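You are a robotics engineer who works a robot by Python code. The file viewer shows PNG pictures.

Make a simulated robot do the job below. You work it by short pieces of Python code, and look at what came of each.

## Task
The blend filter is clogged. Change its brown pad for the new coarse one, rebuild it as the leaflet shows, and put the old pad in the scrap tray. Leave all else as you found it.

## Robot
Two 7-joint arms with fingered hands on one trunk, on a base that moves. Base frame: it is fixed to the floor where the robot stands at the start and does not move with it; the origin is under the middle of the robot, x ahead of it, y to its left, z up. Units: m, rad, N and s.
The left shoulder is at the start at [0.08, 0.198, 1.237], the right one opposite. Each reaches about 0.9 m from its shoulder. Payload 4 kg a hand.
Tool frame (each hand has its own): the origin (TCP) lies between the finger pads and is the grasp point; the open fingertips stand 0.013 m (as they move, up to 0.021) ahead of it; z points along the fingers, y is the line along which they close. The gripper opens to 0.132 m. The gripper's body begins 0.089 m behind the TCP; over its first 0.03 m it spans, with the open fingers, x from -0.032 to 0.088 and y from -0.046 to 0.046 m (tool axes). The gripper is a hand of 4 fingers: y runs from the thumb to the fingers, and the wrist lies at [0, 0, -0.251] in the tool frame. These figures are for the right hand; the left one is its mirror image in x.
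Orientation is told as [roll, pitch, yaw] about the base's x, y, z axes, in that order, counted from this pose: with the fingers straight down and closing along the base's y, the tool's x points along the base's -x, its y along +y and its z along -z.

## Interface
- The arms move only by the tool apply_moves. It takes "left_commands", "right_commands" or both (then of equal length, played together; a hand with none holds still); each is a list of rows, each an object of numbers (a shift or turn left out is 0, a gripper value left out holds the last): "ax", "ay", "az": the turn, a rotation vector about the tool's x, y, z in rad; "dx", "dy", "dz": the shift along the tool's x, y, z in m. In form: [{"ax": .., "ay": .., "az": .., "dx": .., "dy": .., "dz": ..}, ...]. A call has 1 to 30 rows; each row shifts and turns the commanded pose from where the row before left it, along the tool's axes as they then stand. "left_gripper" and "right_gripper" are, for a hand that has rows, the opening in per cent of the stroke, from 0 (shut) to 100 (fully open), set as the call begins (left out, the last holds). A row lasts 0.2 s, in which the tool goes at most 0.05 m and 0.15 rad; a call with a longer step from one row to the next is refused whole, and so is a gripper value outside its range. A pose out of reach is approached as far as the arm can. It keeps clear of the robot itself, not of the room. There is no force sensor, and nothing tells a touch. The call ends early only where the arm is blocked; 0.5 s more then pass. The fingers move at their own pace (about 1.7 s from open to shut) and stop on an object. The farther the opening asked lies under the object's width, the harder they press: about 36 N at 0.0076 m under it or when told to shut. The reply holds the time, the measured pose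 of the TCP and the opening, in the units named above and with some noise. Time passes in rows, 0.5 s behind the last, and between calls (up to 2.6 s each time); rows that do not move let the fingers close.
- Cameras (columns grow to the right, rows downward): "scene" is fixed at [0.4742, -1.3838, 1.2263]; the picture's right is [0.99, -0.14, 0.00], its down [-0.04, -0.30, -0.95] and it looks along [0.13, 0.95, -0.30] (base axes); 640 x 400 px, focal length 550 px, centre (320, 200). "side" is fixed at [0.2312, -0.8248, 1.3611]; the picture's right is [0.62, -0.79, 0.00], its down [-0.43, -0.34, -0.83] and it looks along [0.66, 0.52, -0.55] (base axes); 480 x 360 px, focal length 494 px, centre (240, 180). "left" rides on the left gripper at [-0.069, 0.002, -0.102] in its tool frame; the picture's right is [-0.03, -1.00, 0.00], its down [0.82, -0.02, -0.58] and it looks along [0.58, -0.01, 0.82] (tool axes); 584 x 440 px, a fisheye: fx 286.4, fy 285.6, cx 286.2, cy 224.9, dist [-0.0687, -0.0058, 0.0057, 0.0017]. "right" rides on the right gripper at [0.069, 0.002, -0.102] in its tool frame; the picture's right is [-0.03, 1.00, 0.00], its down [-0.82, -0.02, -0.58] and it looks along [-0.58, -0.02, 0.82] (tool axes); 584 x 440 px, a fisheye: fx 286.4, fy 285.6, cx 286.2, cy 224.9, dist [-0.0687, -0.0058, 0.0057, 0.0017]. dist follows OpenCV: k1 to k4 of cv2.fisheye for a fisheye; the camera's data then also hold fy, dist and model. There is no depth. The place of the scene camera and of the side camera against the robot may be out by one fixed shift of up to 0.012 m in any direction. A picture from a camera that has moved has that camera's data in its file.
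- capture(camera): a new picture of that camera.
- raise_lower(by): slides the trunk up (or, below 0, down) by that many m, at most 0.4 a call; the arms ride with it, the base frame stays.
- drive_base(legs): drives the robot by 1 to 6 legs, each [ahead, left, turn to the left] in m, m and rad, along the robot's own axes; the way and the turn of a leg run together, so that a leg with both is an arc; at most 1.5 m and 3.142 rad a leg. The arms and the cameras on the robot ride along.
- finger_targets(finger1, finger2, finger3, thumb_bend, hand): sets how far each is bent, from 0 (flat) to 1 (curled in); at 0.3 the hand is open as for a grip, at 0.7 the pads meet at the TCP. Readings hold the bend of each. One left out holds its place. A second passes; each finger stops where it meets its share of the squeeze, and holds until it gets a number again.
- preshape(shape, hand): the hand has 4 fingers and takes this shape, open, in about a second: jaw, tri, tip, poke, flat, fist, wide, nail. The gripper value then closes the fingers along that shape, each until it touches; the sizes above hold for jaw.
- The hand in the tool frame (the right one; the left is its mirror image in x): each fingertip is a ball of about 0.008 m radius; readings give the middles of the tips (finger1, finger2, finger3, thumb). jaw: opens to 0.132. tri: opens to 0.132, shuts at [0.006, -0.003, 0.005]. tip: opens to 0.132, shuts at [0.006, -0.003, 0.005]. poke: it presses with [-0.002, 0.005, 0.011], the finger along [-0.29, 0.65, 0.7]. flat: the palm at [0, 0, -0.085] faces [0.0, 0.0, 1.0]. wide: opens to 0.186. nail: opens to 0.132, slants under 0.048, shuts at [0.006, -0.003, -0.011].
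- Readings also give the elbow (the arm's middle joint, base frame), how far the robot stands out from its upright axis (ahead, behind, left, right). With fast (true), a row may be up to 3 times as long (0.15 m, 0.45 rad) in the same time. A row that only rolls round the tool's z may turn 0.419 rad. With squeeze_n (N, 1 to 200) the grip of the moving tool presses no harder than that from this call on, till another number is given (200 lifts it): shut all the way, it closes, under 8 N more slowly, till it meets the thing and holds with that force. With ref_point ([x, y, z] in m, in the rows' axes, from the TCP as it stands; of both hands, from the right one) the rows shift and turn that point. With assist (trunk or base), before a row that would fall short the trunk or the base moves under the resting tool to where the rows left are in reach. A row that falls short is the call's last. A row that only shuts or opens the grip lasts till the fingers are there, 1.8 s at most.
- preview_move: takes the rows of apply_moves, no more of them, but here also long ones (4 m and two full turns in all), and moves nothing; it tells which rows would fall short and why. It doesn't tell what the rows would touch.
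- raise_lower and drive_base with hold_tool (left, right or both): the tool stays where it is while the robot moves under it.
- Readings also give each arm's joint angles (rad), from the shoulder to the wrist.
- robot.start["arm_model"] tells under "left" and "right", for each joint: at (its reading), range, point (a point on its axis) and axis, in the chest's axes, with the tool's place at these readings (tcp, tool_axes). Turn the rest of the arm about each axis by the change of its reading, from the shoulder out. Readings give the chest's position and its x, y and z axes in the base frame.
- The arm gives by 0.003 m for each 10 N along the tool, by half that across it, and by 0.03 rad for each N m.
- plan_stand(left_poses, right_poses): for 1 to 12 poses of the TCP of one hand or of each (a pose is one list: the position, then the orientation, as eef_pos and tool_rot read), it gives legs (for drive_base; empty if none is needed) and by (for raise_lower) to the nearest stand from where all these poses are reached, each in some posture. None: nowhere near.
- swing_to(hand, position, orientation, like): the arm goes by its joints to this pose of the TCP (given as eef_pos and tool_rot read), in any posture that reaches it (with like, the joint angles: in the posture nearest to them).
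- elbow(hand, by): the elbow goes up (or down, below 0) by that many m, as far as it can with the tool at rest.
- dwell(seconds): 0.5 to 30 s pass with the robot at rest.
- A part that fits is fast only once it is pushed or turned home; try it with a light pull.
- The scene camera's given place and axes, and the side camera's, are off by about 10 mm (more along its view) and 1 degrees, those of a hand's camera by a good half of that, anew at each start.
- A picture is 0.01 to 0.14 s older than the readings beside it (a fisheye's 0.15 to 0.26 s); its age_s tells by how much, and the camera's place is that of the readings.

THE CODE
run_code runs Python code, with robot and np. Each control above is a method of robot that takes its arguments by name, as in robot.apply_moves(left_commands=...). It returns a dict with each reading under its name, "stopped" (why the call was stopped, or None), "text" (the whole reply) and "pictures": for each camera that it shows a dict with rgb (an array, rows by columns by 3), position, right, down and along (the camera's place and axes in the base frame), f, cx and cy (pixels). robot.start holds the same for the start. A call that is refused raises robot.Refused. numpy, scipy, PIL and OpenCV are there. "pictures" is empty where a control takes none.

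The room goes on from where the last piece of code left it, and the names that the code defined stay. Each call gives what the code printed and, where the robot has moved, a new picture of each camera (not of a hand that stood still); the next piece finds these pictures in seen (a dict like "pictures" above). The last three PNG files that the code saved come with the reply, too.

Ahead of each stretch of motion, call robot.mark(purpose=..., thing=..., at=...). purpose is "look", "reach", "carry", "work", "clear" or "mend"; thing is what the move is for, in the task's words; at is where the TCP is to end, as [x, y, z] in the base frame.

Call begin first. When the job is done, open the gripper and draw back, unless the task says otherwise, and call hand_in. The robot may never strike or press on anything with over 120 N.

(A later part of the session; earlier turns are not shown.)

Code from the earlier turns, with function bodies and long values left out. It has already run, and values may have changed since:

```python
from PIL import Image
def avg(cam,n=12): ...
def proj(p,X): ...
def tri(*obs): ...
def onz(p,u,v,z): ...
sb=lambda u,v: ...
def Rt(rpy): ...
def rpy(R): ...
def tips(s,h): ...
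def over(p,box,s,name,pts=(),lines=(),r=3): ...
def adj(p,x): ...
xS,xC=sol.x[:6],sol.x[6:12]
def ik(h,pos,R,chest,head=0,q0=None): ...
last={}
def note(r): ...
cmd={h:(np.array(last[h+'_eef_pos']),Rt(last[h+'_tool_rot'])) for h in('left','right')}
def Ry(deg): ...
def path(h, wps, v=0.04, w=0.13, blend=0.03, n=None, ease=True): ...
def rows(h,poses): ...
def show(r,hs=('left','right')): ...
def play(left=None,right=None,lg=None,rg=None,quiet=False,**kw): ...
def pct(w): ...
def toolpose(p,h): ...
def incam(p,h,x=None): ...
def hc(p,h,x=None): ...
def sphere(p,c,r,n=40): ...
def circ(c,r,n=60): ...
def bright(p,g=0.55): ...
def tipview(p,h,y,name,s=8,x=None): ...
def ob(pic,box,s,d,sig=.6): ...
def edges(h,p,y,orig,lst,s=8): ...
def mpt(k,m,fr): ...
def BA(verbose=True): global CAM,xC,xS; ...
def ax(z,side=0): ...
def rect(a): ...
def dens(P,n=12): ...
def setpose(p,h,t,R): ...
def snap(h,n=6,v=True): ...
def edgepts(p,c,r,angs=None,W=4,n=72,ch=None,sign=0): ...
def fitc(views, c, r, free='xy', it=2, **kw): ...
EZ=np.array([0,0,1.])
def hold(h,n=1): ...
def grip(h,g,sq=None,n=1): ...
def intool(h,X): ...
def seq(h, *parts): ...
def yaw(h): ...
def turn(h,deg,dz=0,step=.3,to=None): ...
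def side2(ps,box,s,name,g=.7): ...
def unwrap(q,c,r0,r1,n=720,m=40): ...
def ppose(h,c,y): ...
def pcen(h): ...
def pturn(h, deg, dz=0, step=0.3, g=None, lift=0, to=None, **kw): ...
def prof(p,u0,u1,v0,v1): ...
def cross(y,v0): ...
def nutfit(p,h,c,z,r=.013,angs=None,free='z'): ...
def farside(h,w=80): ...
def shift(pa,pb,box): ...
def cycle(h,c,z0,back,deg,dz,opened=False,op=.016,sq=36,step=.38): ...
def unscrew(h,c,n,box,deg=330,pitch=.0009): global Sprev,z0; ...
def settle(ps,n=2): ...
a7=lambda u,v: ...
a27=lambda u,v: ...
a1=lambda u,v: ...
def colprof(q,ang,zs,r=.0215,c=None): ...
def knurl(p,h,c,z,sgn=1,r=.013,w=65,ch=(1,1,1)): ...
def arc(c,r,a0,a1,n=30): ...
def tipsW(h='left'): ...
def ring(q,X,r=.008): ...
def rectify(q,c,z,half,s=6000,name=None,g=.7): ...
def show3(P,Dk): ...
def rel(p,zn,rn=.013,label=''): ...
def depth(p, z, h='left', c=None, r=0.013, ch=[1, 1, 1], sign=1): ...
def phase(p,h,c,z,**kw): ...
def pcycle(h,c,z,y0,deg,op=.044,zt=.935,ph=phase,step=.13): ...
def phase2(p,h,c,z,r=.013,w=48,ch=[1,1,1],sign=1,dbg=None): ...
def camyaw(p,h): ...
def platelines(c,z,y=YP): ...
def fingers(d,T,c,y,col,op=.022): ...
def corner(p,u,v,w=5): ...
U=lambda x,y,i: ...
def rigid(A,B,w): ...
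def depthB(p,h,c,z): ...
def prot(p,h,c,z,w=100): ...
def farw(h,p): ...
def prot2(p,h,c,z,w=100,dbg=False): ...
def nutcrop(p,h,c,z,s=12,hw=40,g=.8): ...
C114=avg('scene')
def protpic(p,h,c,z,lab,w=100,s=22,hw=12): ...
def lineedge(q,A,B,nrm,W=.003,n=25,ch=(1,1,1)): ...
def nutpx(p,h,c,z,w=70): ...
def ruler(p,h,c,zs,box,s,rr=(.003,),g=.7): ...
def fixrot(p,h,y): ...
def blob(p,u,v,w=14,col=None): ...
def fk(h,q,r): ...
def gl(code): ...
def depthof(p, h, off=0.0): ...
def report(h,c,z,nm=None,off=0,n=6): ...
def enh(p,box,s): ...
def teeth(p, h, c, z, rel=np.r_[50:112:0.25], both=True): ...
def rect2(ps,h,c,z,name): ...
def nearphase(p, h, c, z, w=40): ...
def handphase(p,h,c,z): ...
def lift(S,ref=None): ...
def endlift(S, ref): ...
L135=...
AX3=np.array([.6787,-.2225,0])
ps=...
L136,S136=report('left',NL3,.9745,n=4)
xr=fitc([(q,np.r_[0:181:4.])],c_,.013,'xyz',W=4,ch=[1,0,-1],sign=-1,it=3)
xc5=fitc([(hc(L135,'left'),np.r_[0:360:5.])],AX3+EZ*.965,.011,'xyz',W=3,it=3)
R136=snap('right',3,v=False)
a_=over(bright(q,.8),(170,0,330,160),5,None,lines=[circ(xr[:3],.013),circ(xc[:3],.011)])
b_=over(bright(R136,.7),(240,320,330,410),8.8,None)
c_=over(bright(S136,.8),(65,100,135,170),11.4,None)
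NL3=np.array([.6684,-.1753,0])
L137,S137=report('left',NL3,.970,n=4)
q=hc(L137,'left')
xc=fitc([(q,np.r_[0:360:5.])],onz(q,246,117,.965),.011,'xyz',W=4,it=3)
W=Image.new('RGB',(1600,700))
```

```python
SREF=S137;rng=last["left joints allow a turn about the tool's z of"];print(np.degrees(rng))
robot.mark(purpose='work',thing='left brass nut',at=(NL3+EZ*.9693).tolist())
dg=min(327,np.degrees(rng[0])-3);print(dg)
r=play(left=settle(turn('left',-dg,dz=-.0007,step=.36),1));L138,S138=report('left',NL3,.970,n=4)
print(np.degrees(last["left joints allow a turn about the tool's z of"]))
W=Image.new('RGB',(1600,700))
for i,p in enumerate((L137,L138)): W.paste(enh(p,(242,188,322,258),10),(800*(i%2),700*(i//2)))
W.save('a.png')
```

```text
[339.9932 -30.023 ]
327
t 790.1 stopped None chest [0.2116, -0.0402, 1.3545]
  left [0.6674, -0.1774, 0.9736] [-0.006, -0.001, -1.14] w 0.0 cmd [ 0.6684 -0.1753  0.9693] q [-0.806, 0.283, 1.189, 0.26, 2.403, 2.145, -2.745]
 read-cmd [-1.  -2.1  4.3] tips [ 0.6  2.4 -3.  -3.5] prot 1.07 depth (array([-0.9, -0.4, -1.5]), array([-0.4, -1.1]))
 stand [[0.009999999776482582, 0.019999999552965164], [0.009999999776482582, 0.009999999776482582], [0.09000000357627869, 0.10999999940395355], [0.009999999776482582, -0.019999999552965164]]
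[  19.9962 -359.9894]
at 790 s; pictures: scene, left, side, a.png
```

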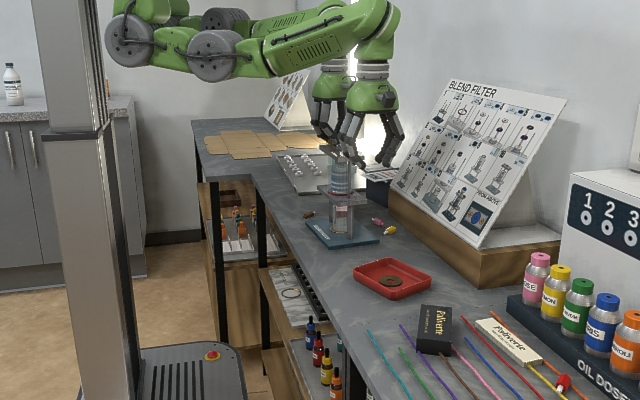

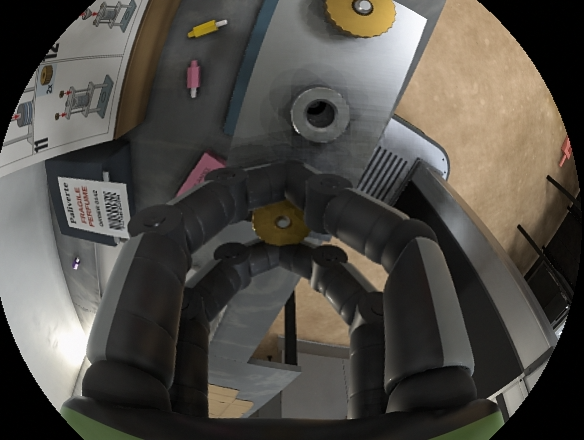

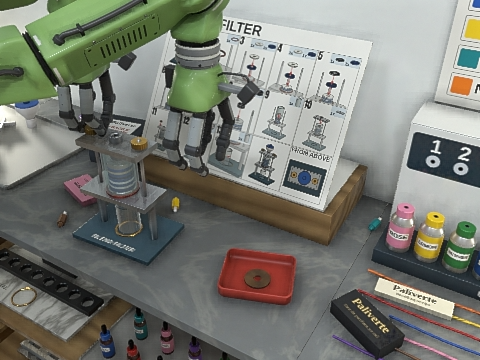

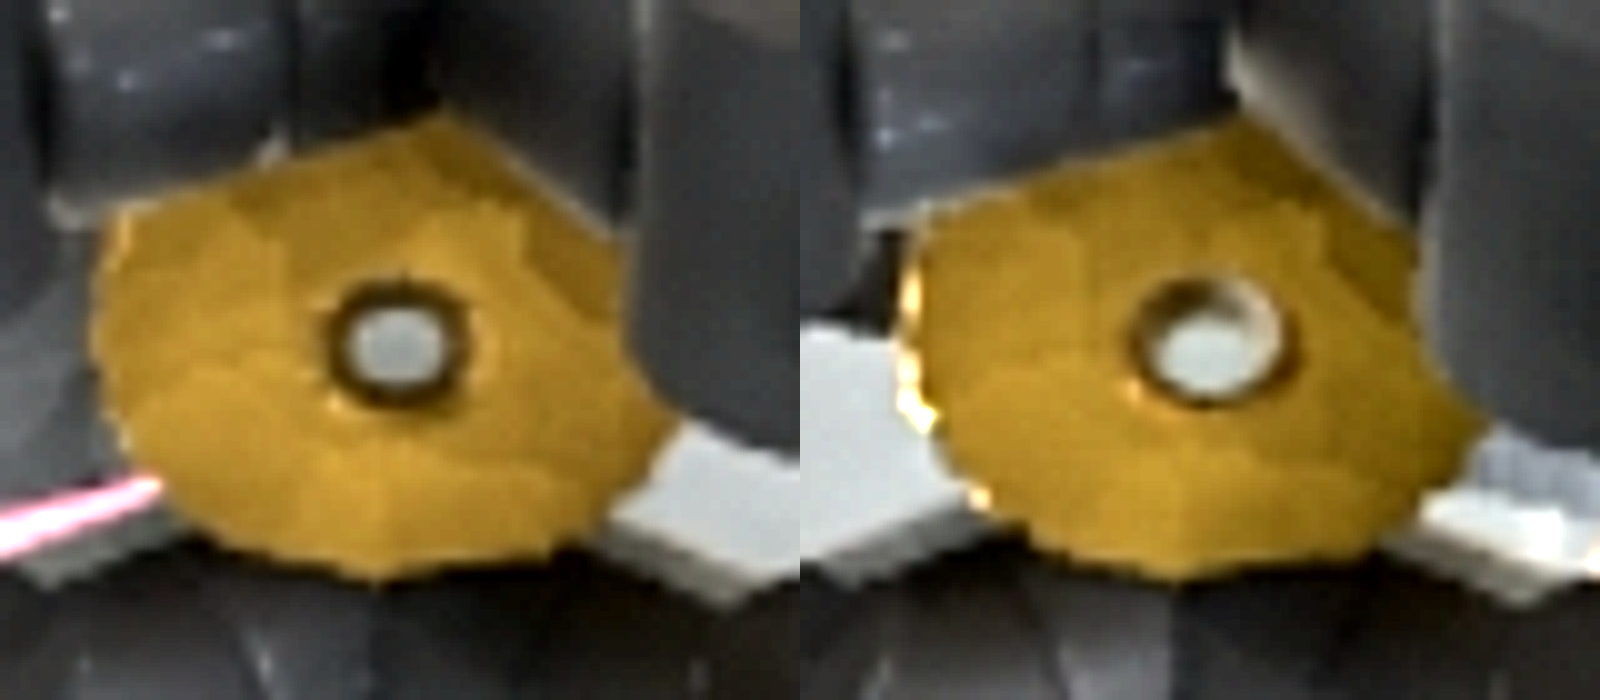

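```python
def freecheck(h,c,z):
    p=snap(h,3,v=False);S=adj(avg('side',4),xS);tp=np.array(last[h+'_fingertips'])[:,1];dp=depthof(p,h);sh=np.abs(shift(SREF,S,(140,180,170,215))).max()
    ok=np.abs(tp).min()>.0155 and abs(dp[1][0])<2.2 and sh<.35
    print('  free?',ok,'tips',np.round(tp*1000,1),'depth',dp,'stand',round(float(sh),2),'prot',prot2(p,h,c,z));return ok,p,dp
def wedge(h,c,deg,y0,want=1.2,lift=.003):
    pz,Rz=cmd[h]
    play(**{h:settle([(pz+EZ*lift*.7,Rz),(pz+EZ*lift,Rz)],1),h[0]+'g':pct(.020)},quiet=True)
    ok,p,dp=freecheck(h,c,pz[2])
    if not ok: return None
    back=(y0-yaw(h))%360
    play(**{h:turn(h,back,to=c+EZ*cmd[h][0][2],step=.41)},quiet=True)
    z=cmd[h][0][2]-min(max(dp[1][1]/1000-want/1000,0),.005);Rz=cmd[h][1];keep=cmd[h];cmd[h]=(c+EZ*z,Rz);st=turn(h,-deg,dz=-.0005*deg/330,step=.36);cmd[h]=keep
    r=play(**{h:settle([(c+EZ*z,Rz)]*2+st,1),h[0]+'g':0},squeeze_n=36,quiet=True);print('t',r['t'],'cmd z',round(cmd[h][0][2],4),r['stopped'])
    return p,report(h,c,z,n=4)[0]
o=wedge('left',NL3,327,262)
if o:
    L139=o[1];W=Image.new('RGB',(1600,700))
    for i,p in enumerate(o): W.paste(enh(p,(242,185,322,255),10),(800*(i%2),700*(i//2)))
    W.save('a.png')
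```

```text
free? True tips [ 19.2  19.  -19.1 -18.7] depth (array([-2. , -0.7,  2.4]), array([-0.6,  5.6])) stand 0.05 prot 0.49
t 799.9 cmd z 0.9674 None
 read-cmd [-1.6  4.5  4.5] tips [  6.4 -18.8 -11.5   5.2] prot None depth None
 stand [[5.730000019073486, -1.3600000143051147], [5.440000057220459, 4.329999923706055], [1.350000023841858, 1.0399999618530273], [9.050000190734863, 4.320000171661377]]
at 800 s; pictures: scene, left, side, a.png
```

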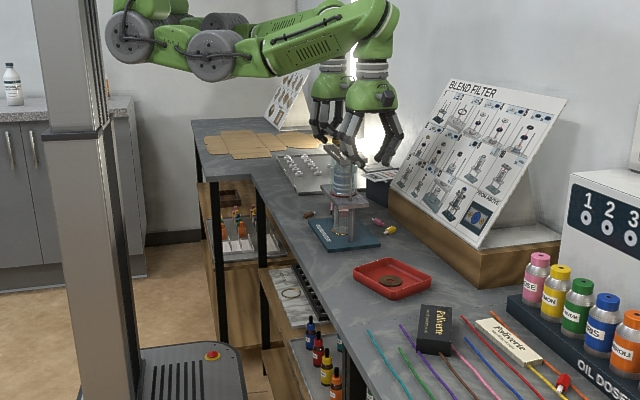

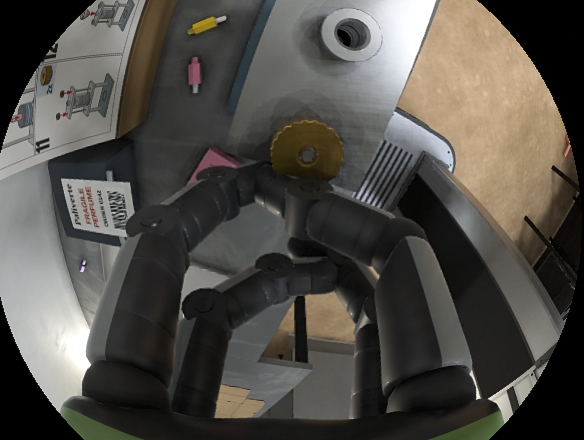

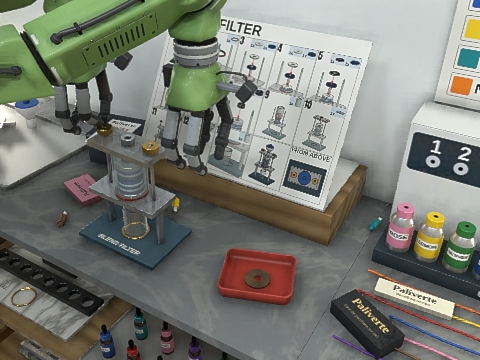

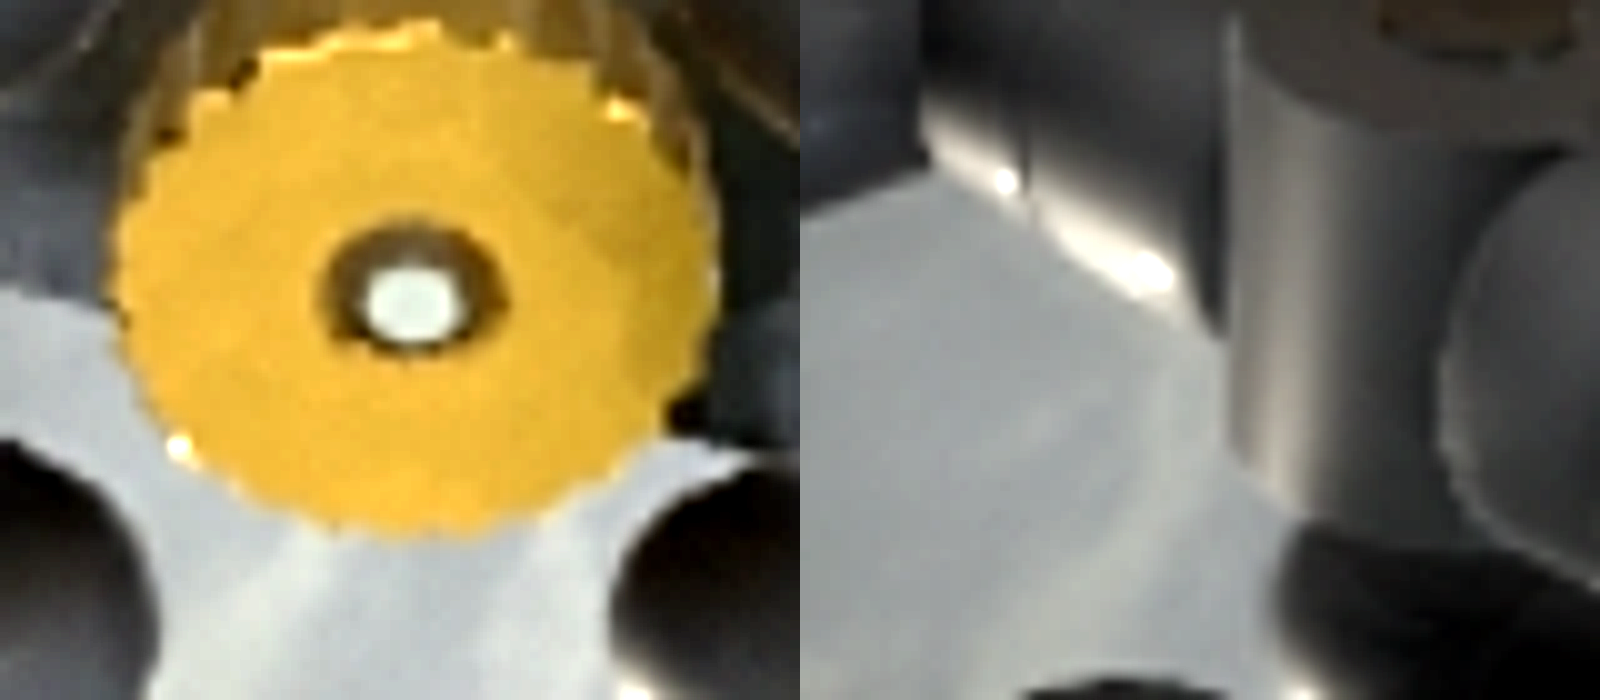

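```python
S140=adj(avg('side',12),xS);C140=avg('scene');L140=snap('left',6);R140=snap('right',6)
print(last['left_fingertips'],last['left_bend'],last['left_joint angles'],last['left_eef_pos'],last['left_tool_rot'],last['chest position'])
side2([S138,S140],(50,100,210,280),5,'a.png',g=.9)
side2([C114,C140],(290,110,400,260),6,'b.png',g=.9)
side2([R136,R140],(200,150,380,420),4,'c.png',g=.7)
```

```text
left cam-cmd [-0.0024  0.0056  0.005 ] read-cmd [-0.0016  0.0045  0.0045] mean [-0.001   0.0007  0.0039] rot err [ 0.0036 -0.0028 -0.006 ]
right cam-cmd [-0.0005 -0.0003  0.0012] read-cmd [0.0007 0.0007 0.0024] mean [ 0.0002 -0.0006  0.0013] rot err [ 0.0029 -0.0026 -0.0024]
[[-0.0176, 0.0064, 0.0048], [0.0183, -0.0188, -0.0139], [0.0187, -0.0115, 0.0046], [-0.0181, 0.0052, -0.0016]] [0.71, 0.86, 0.68, 0.78] [-0.806, 0.267, 1.108, 0.387, 2.358, 2.199, -2.779] [0.6668, -0.1708, 0.9719] [0.004, 0.002, -1.139] [0.2099, -0.0354, 1.3601]
at 800 s; pictures: a.png, b.png, c.png
```

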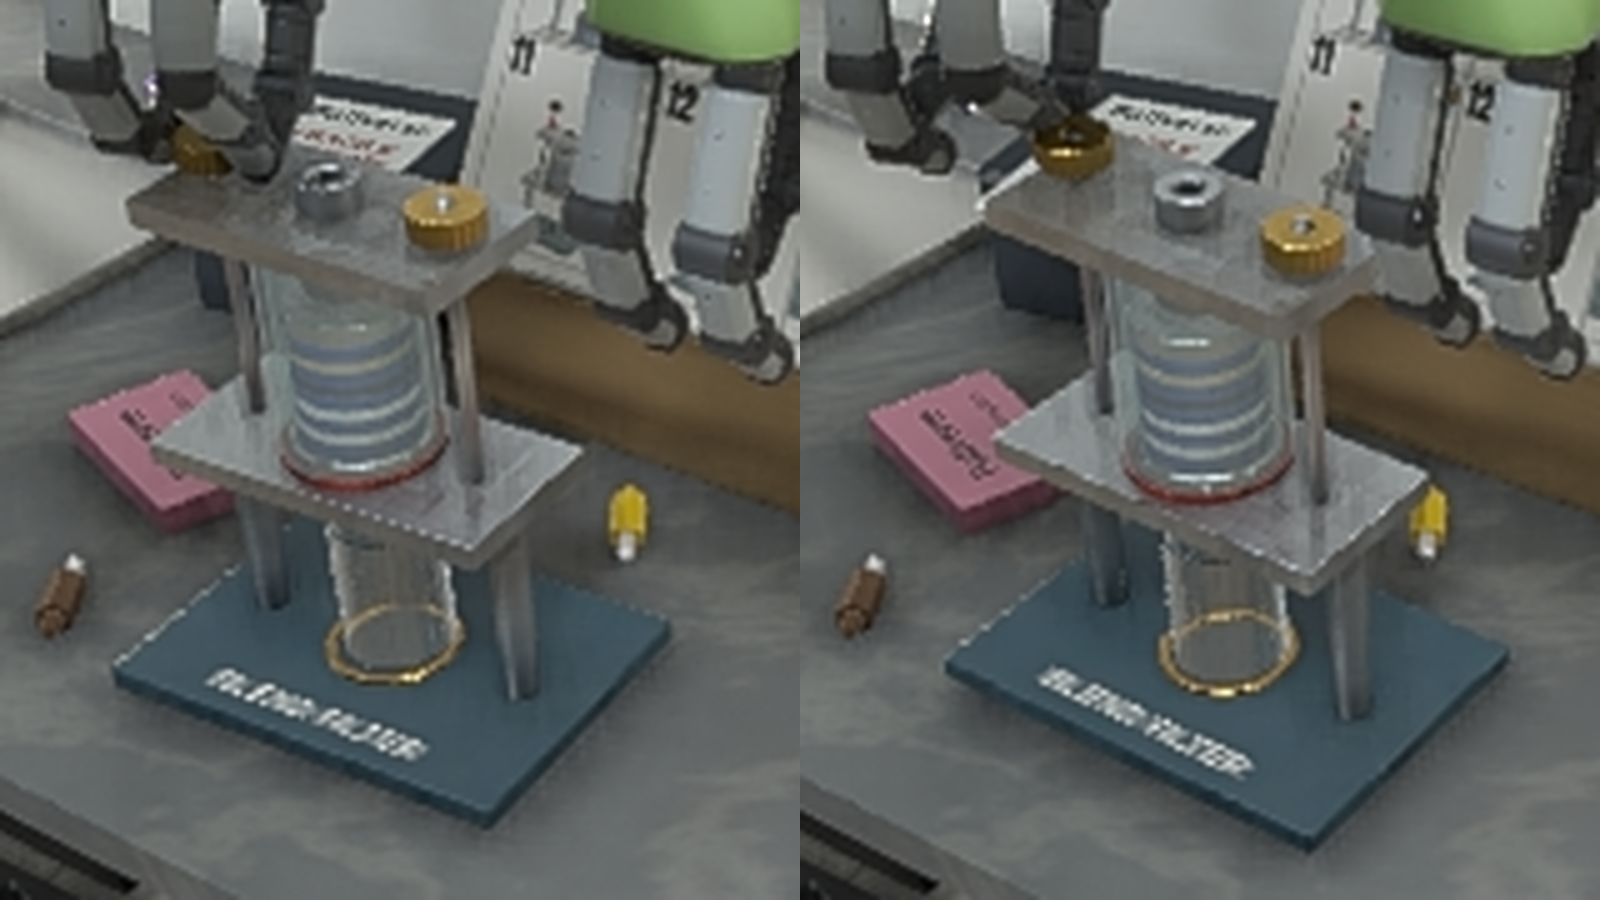

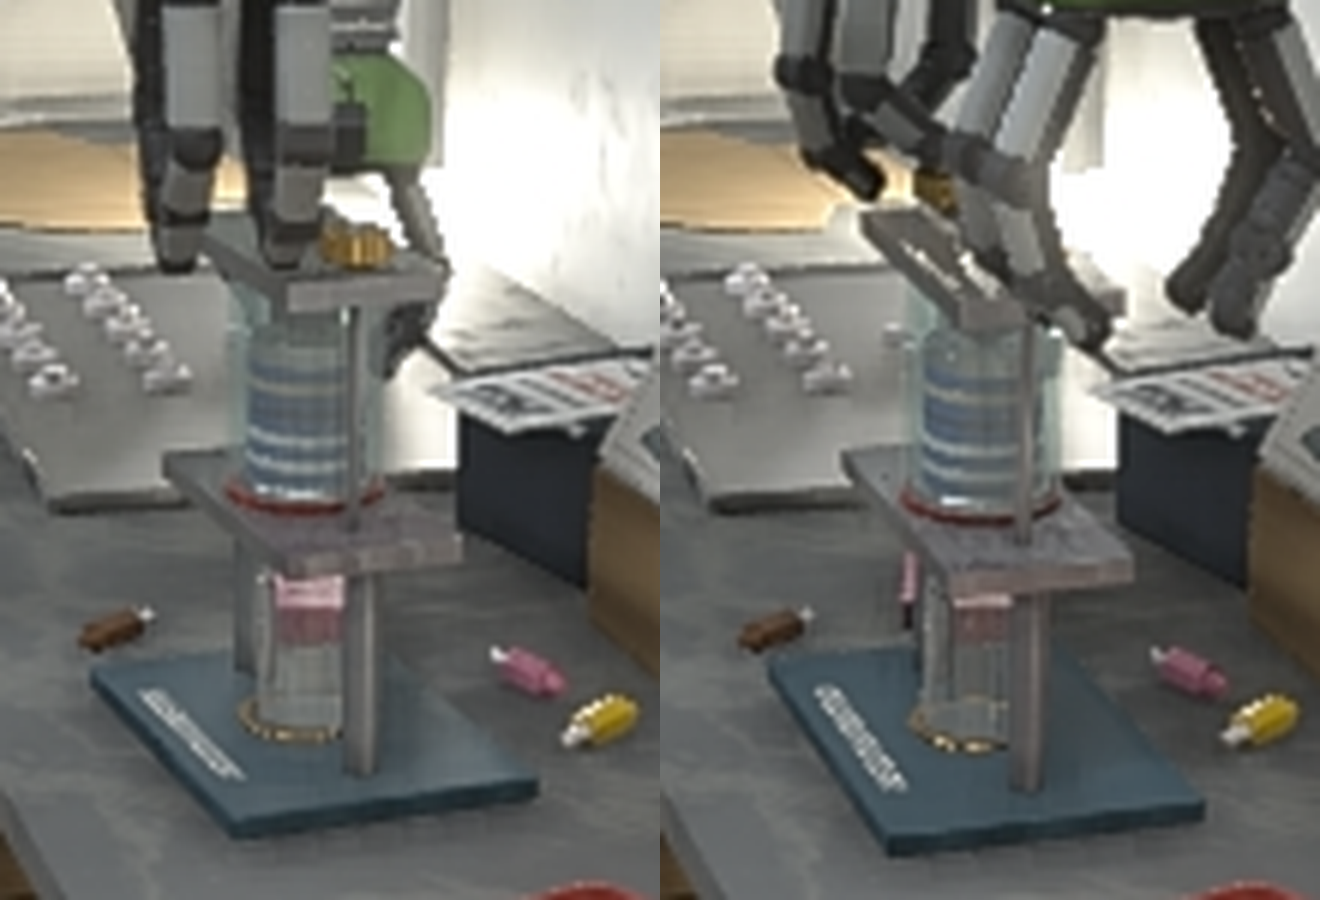

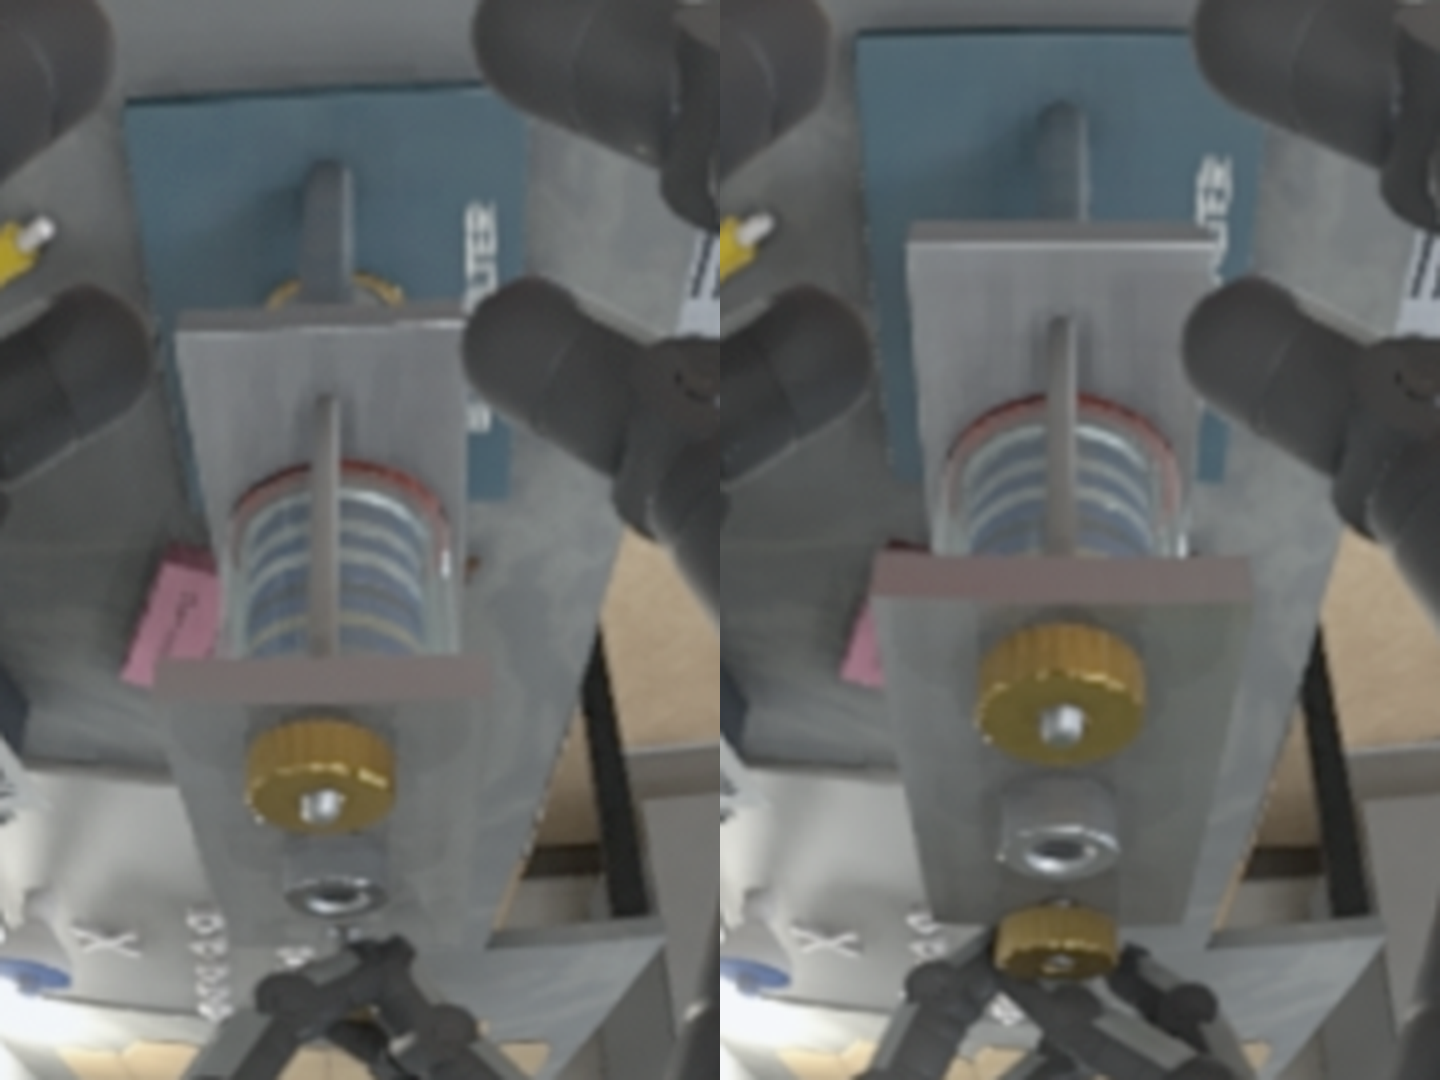

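```python
pz,Rz=cmd['left'];dd=np.array([-.16,.987,0])
robot.mark(purpose='mend',thing='blend filter (let the stand down flat)',at=(pz+dd*.024).tolist())
ps=[(pz+dd*s_,Rz) for s_ in np.cumsum([.001,.0015,.002,.002,.002,.002,.002,.002,.002,.002,.002,.002,.0015])]
r=play(left=settle(ps,1));S141=adj(avg('side',12),xS);C141=avg('scene');L141=snap('left',6);R141=snap('right',6)
print(last['left_fingertips'],last['left_bend'],last['robot x, y, heading'])
side2([S138,S141],(50,100,210,280),5,'a.png',g=.9)
side2([C114,C141],(290,110,400,260),6,'b.png',g=.9)
side2([R136,R141],(200,150,380,420),4,'c.png',g=.7)
```

```text
t 803.3 stopped None chest [0.21, -0.039, 1.3605]
  left [0.6631, -0.1515, 0.9723] [0.002, 0.0, -1.142] w 0.0 cmd [ 0.6646 -0.1516  0.9674] q [-0.78, 0.164, 1.197, 0.421, 2.346, 2.225, -2.824]
left cam-cmd [-0.0023  0.0005  0.0047] read-cmd [-0.0015  0.0001  0.0049] mean [-0.0012  0.0006  0.004 ] rot err [ 0.0011 -0.0022 -0.0066]
right cam-cmd [ 0.0009 -0.0017  0.0003] read-cmd [ 0.0015 -0.0007  0.0008] mean [ 0.0003 -0.0007  0.0011] rot err [ 0.0051 -0.0015 -0.0028]
[[-0.0185, 0.0053, 0.0049], [0.0183, -0.0188, -0.0139], [0.0192, -0.0102, 0.0035], [-0.0163, 0.0048, -0.0011]] [0.71, 0.86, 0.7, 0.77] [0.2057, -0.0367, 0.1]
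at 803 s; pictures: scene, left, side, a.png, b.png, c.png
```

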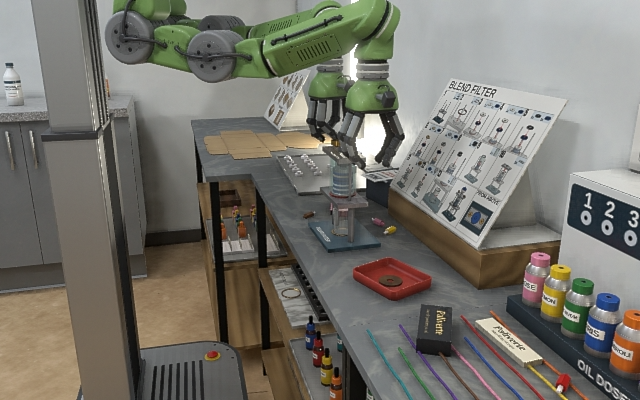

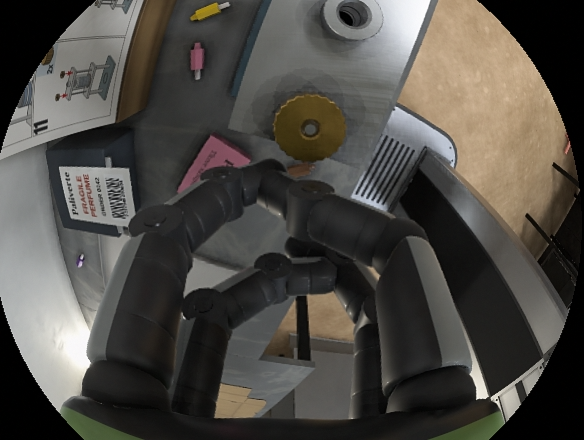

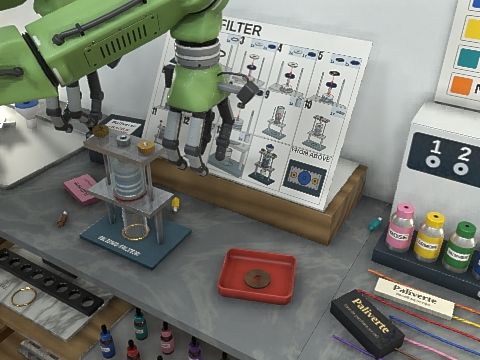

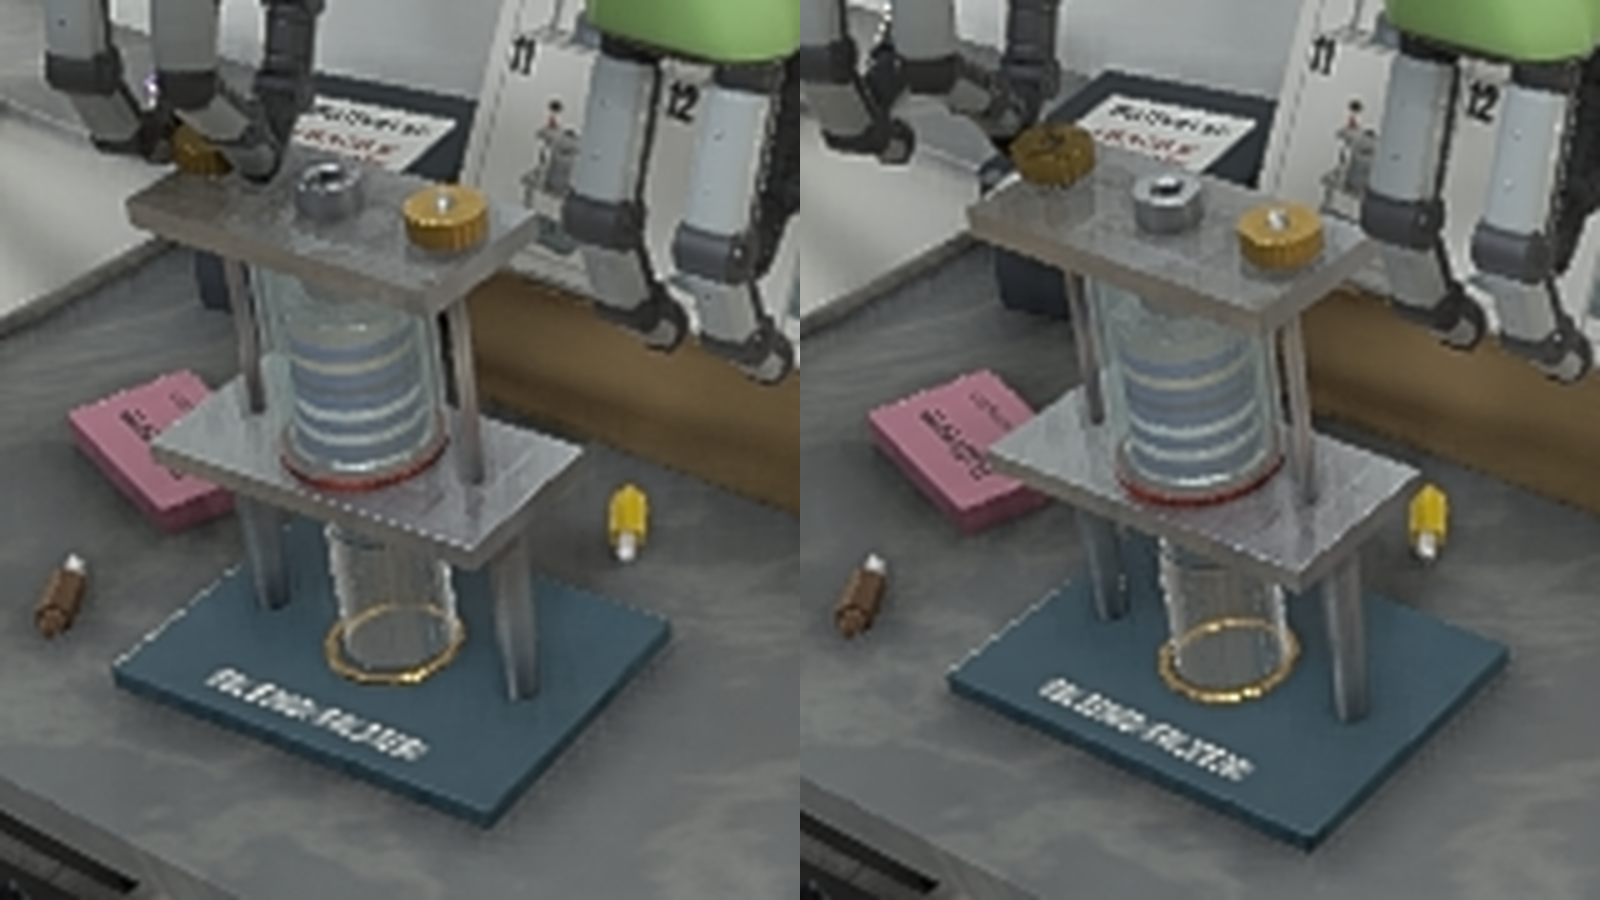

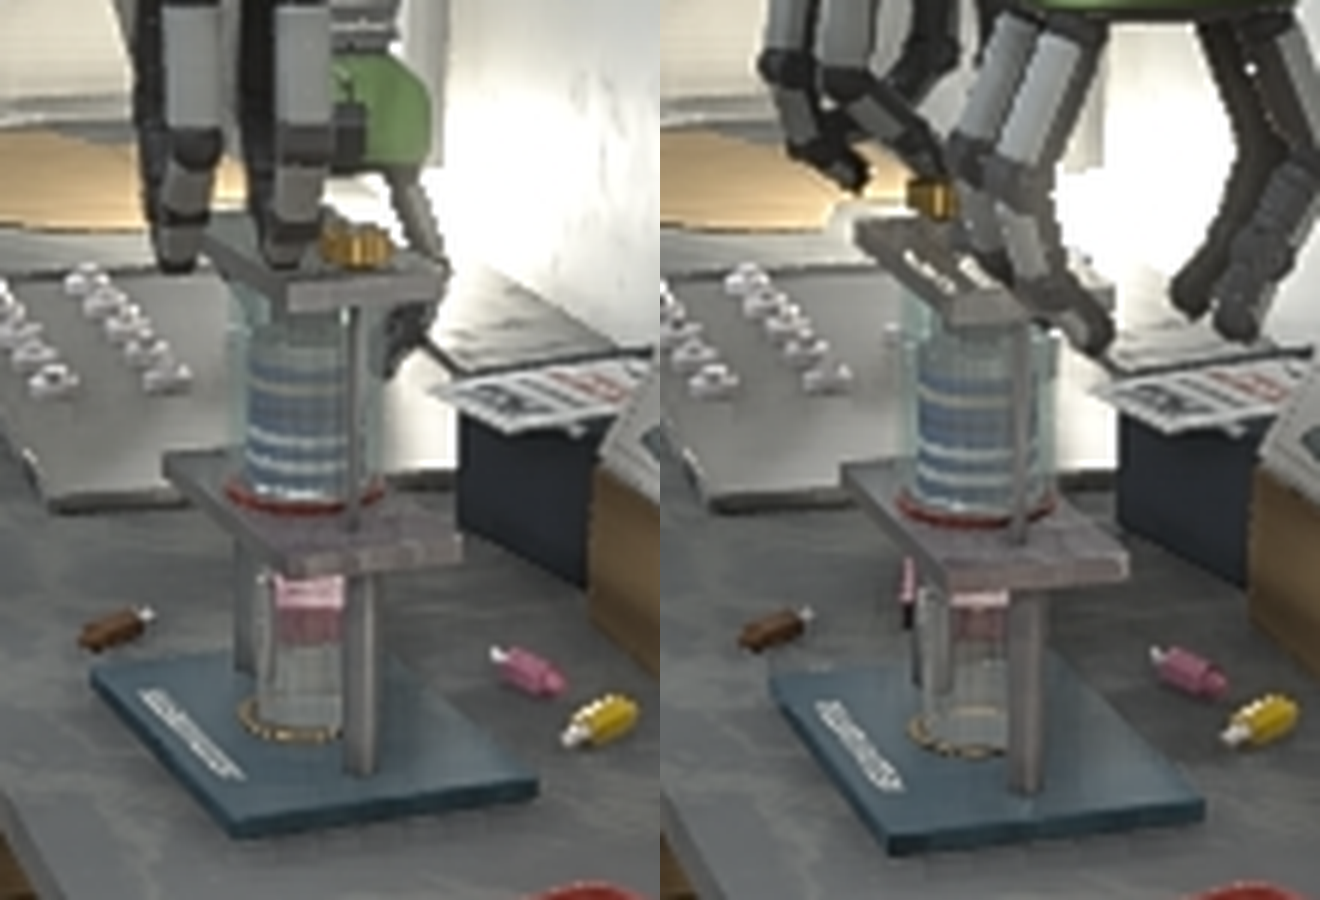

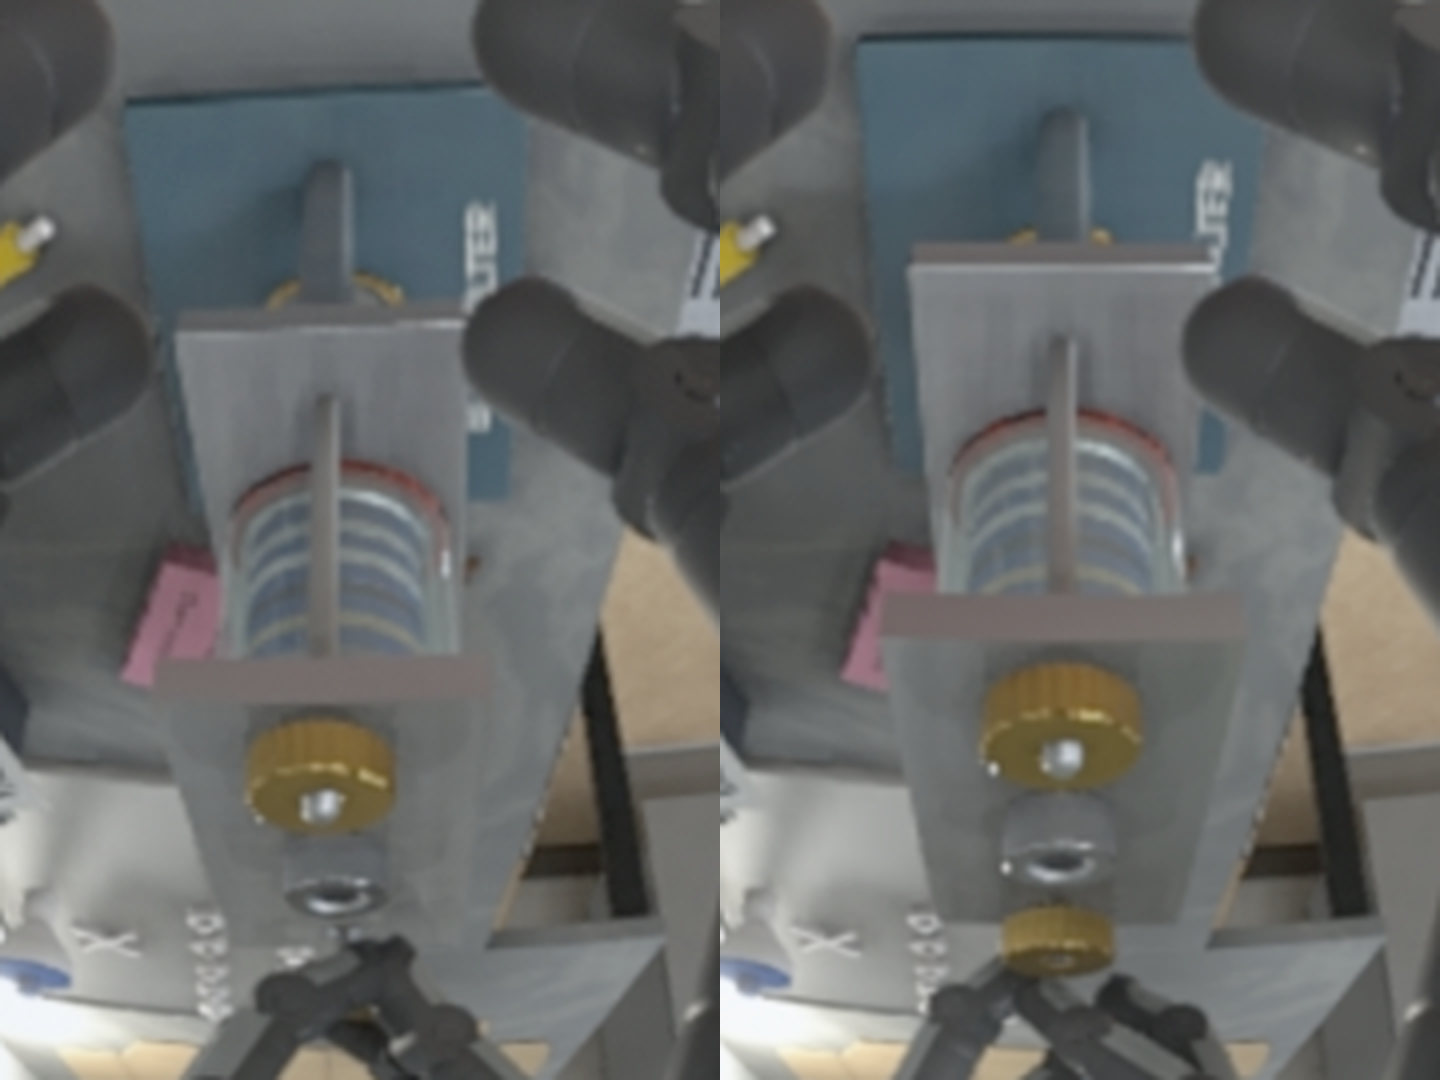

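```python
q=hc(L141,'left')
xl=fitc([(q,np.r_[-110:111:4.]+115)],onz(q,310,129,.968),.013,'xyz',W=5,ch=[1,0,-1],sign=-1,it=3)
xc=fitc([(q,np.r_[20:200:4.])],onz(q,352,13,.964),.011,'xyz',W=4,it=3)
print(onz(q,*proj(q,xl[:3])[0],.968))
a_=protpic(L141,'left',xl[:3],xl[2],'L141');b_=over(bright(q,.7),(250,0,400,180),4,None,lines=[circ(xl[:3],.013),circ(xc[:3],.011)])
W=Image.new('RGB',(1128,720));W.paste(a_,(0,0));W.paste(b_,(528,0));W.save('a.png')
```

```text
fit [ 0.6737 -0.1937  0.9697  0.013 ] n 56 med 0.11
fit [ 0.6804 -0.2414  0.966   0.011 ] n 45 med 0.1
[ 0.6734 -0.1933  0.968 ]
at 803 s; pictures: a.png
```

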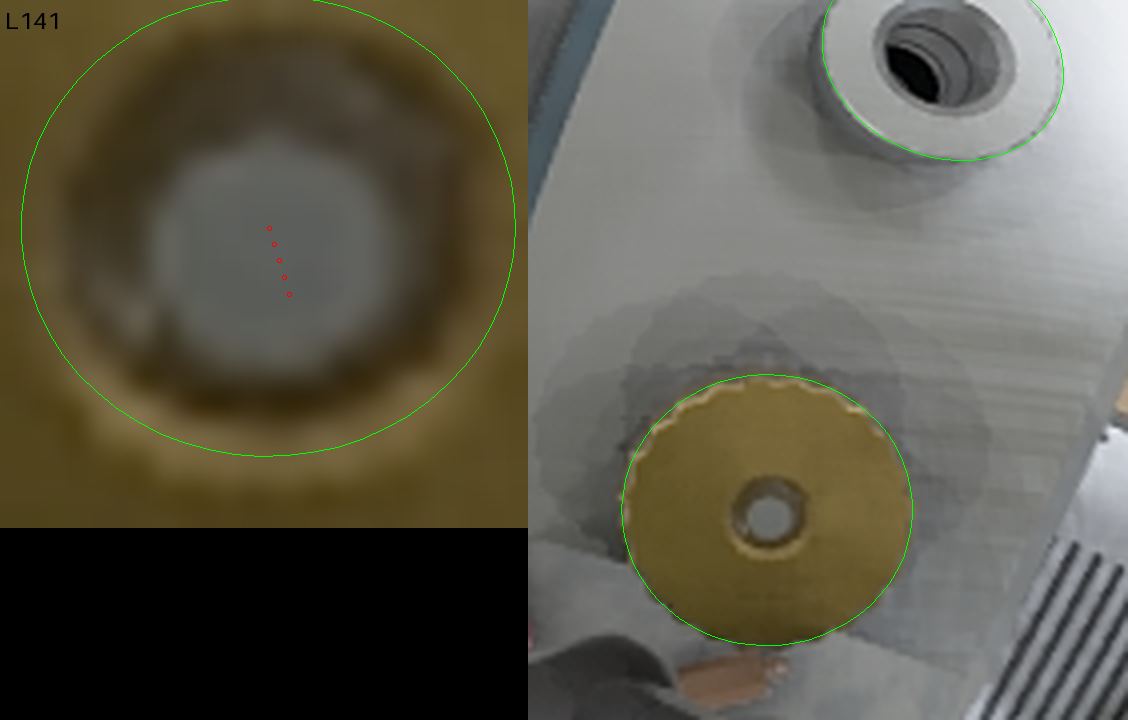

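```python
NL4=np.array([.6735,-.1935,0]);pz,Rz=cmd['left']
robot.mark(purpose='reach',thing='left brass nut',at=(NL4+EZ*.971).tolist())
ps=path('left',[(pz+EZ*.026,Ry(-60)),(NL4+EZ*.994,Ry(-42))],v=.016,w=.14,blend=.015,ease=False)
keep=cmd['left'];cmd['left']=ps[-1];ps+=turn('left',304,to=NL4+EZ*.986,step=.41);cmd['left']=keep
r=play(left=settle(ps,2),lg=pct(.022));L142=snap('left',6);print(r['left_fingertips'])
for fr in('xyz','xy'): x=nutfit(L142,'left',NL4,.9688,angs=farside('left',100),free=fr)
q=hc(L142,'left');xc=fitc([(q,np.r_[0:360:5.])],np.array([.6804,-.2414,.9657]),.011,'xyz',W=4,it=3)
print(tri(nutpx(L141,'left',NL4,.969),nutpx(L142,'left',NL4,.969)),prot2(L142,'left',NL4,.969))
a_=protpic(L142,'left',NL4,.969,'L142');b_=nutcrop(L142,'left',NL4,.969,5,hw=70);W=Image.new('RGB',(1228,700));W.paste(a_,(0,0));W.paste(b_,(528,0));W.save('a.png')
```

```text
t 807.5 stopped None chest [0.2102, -0.0394, 1.3605]
  left [0.6718, -0.1945, 0.9898] [0.002, 0.003, -1.712] w 0.0229 cmd [ 0.6735 -0.1935  0.986 ] q [-0.831, 0.686, 0.101, 1.248, 1.93, 2.765, 2.524]
left cam-cmd [-0.0024 -0.001   0.0035] read-cmd [-0.0017 -0.001   0.0038] mean [-0.0014  0.0005  0.004 ] rot err [ 0.0023 -0.0025 -0.0018]
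[[-0.0186, 0.0193, 0.0058], [0.0174, 0.0193, 0.0054], [0.0177, -0.0191, 0.0046], [-0.0177, -0.0192, 0.0055]]
fit [ 0.6742 -0.1928  0.9702  0.013 ] n 51 med 0.09
fit [ 0.6743 -0.1918  0.9688  0.013 ] n 51 med 0.09
fit [ 0.6812 -0.241   0.9669  0.011 ] n 72 med 0.1
(array([ 0.6741, -0.1941,  0.9724]), [0.0001, 0.0001]) 0.12
at 807 s; pictures: scene, left, side, a.png
```

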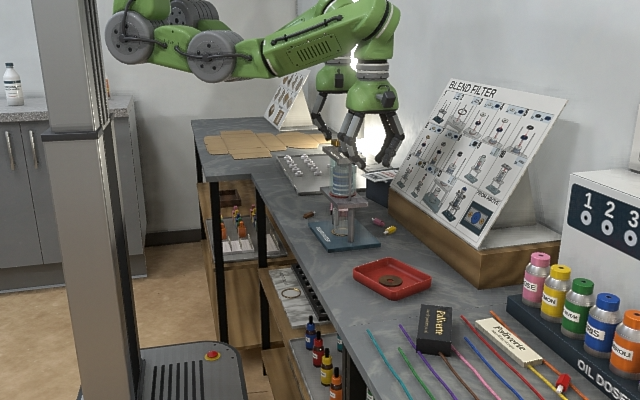

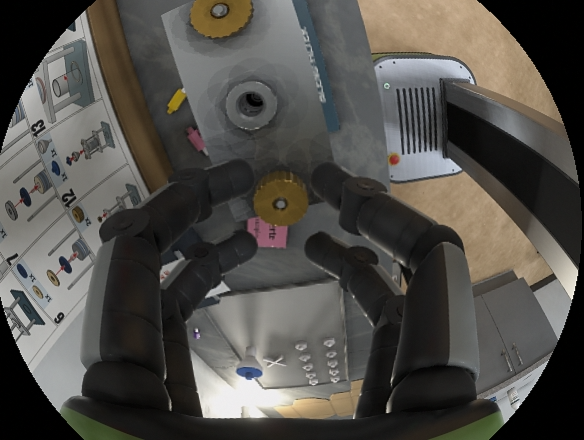

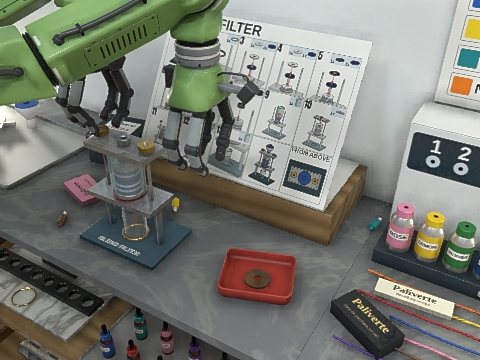

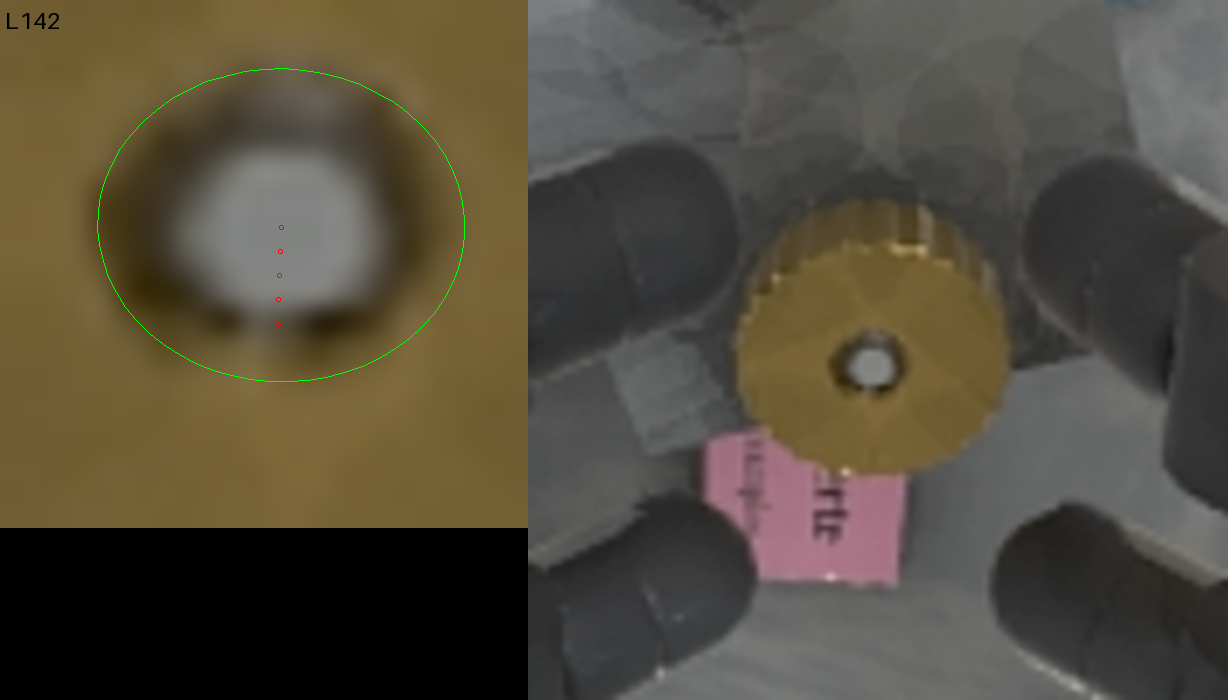

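```python
NL4=np.array([.6742,-.1929,0]);SREF=S141
r=play(left=settle(path('left',[(NL4+EZ*.9715,None)],v=.006),1),quiet=True);L143,S143=report('left',NL4,.970,n=4)
dp=depthof(L143,'left')
if abs(dp[0][0])<1.6 and abs(dp[1][0])<1.2 and 0<dp[1][1]<3.5:
    robot.mark(purpose='work',thing='left brass nut',at=(NL4+EZ*.9708).tolist())
    r=play(left=hold('left',1),lg=0,squeeze_n=12,quiet=True);print(r['t'],r['left_fingertips']);L144,S144=report('left',NL4,.970,n=4)
    side2([L143,L144],(220,150,350,280),6,'a.png',g=.8)
```

```text
read-cmd [-1.5 -0.7  2.3] tips [ 19.3  19.3 -19.1 -19.2] prot 0.72 depth (array([ 0.3, -0.4,  3.3]), array([-0.5,  3.1]))
 stand [[-0.03999999910593033, 0.009999999776482582], [-0.009999999776482582, 0.019999999552965164], [0.019999999552965164, -0.07999999821186066], [-0.0, 0.019999999552965164]]
810.0 [[-0.0186, 0.0058, 0.0063], [0.0182, 0.0053, 0.0054], [0.0185, -0.0072, 0.0051], [-0.0181, -0.0063, 0.0058]]
 read-cmd [-1.8 -1.   2.5] tips [ 5.8  5.3 -7.2 -6.3] prot 0.33 depth (array([1.6, 0.1, 3.3]), array([-0. ,  1.3]))
 stand [[-0.019999999552965164, 0.009999999776482582], [-0.019999999552965164, 0.029999999329447746], [0.009999999776482582, -0.09000000357627869], [-0.009999999776482582, 0.019999999552965164]]
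at 810 s; pictures: scene, left, side, a.png
```

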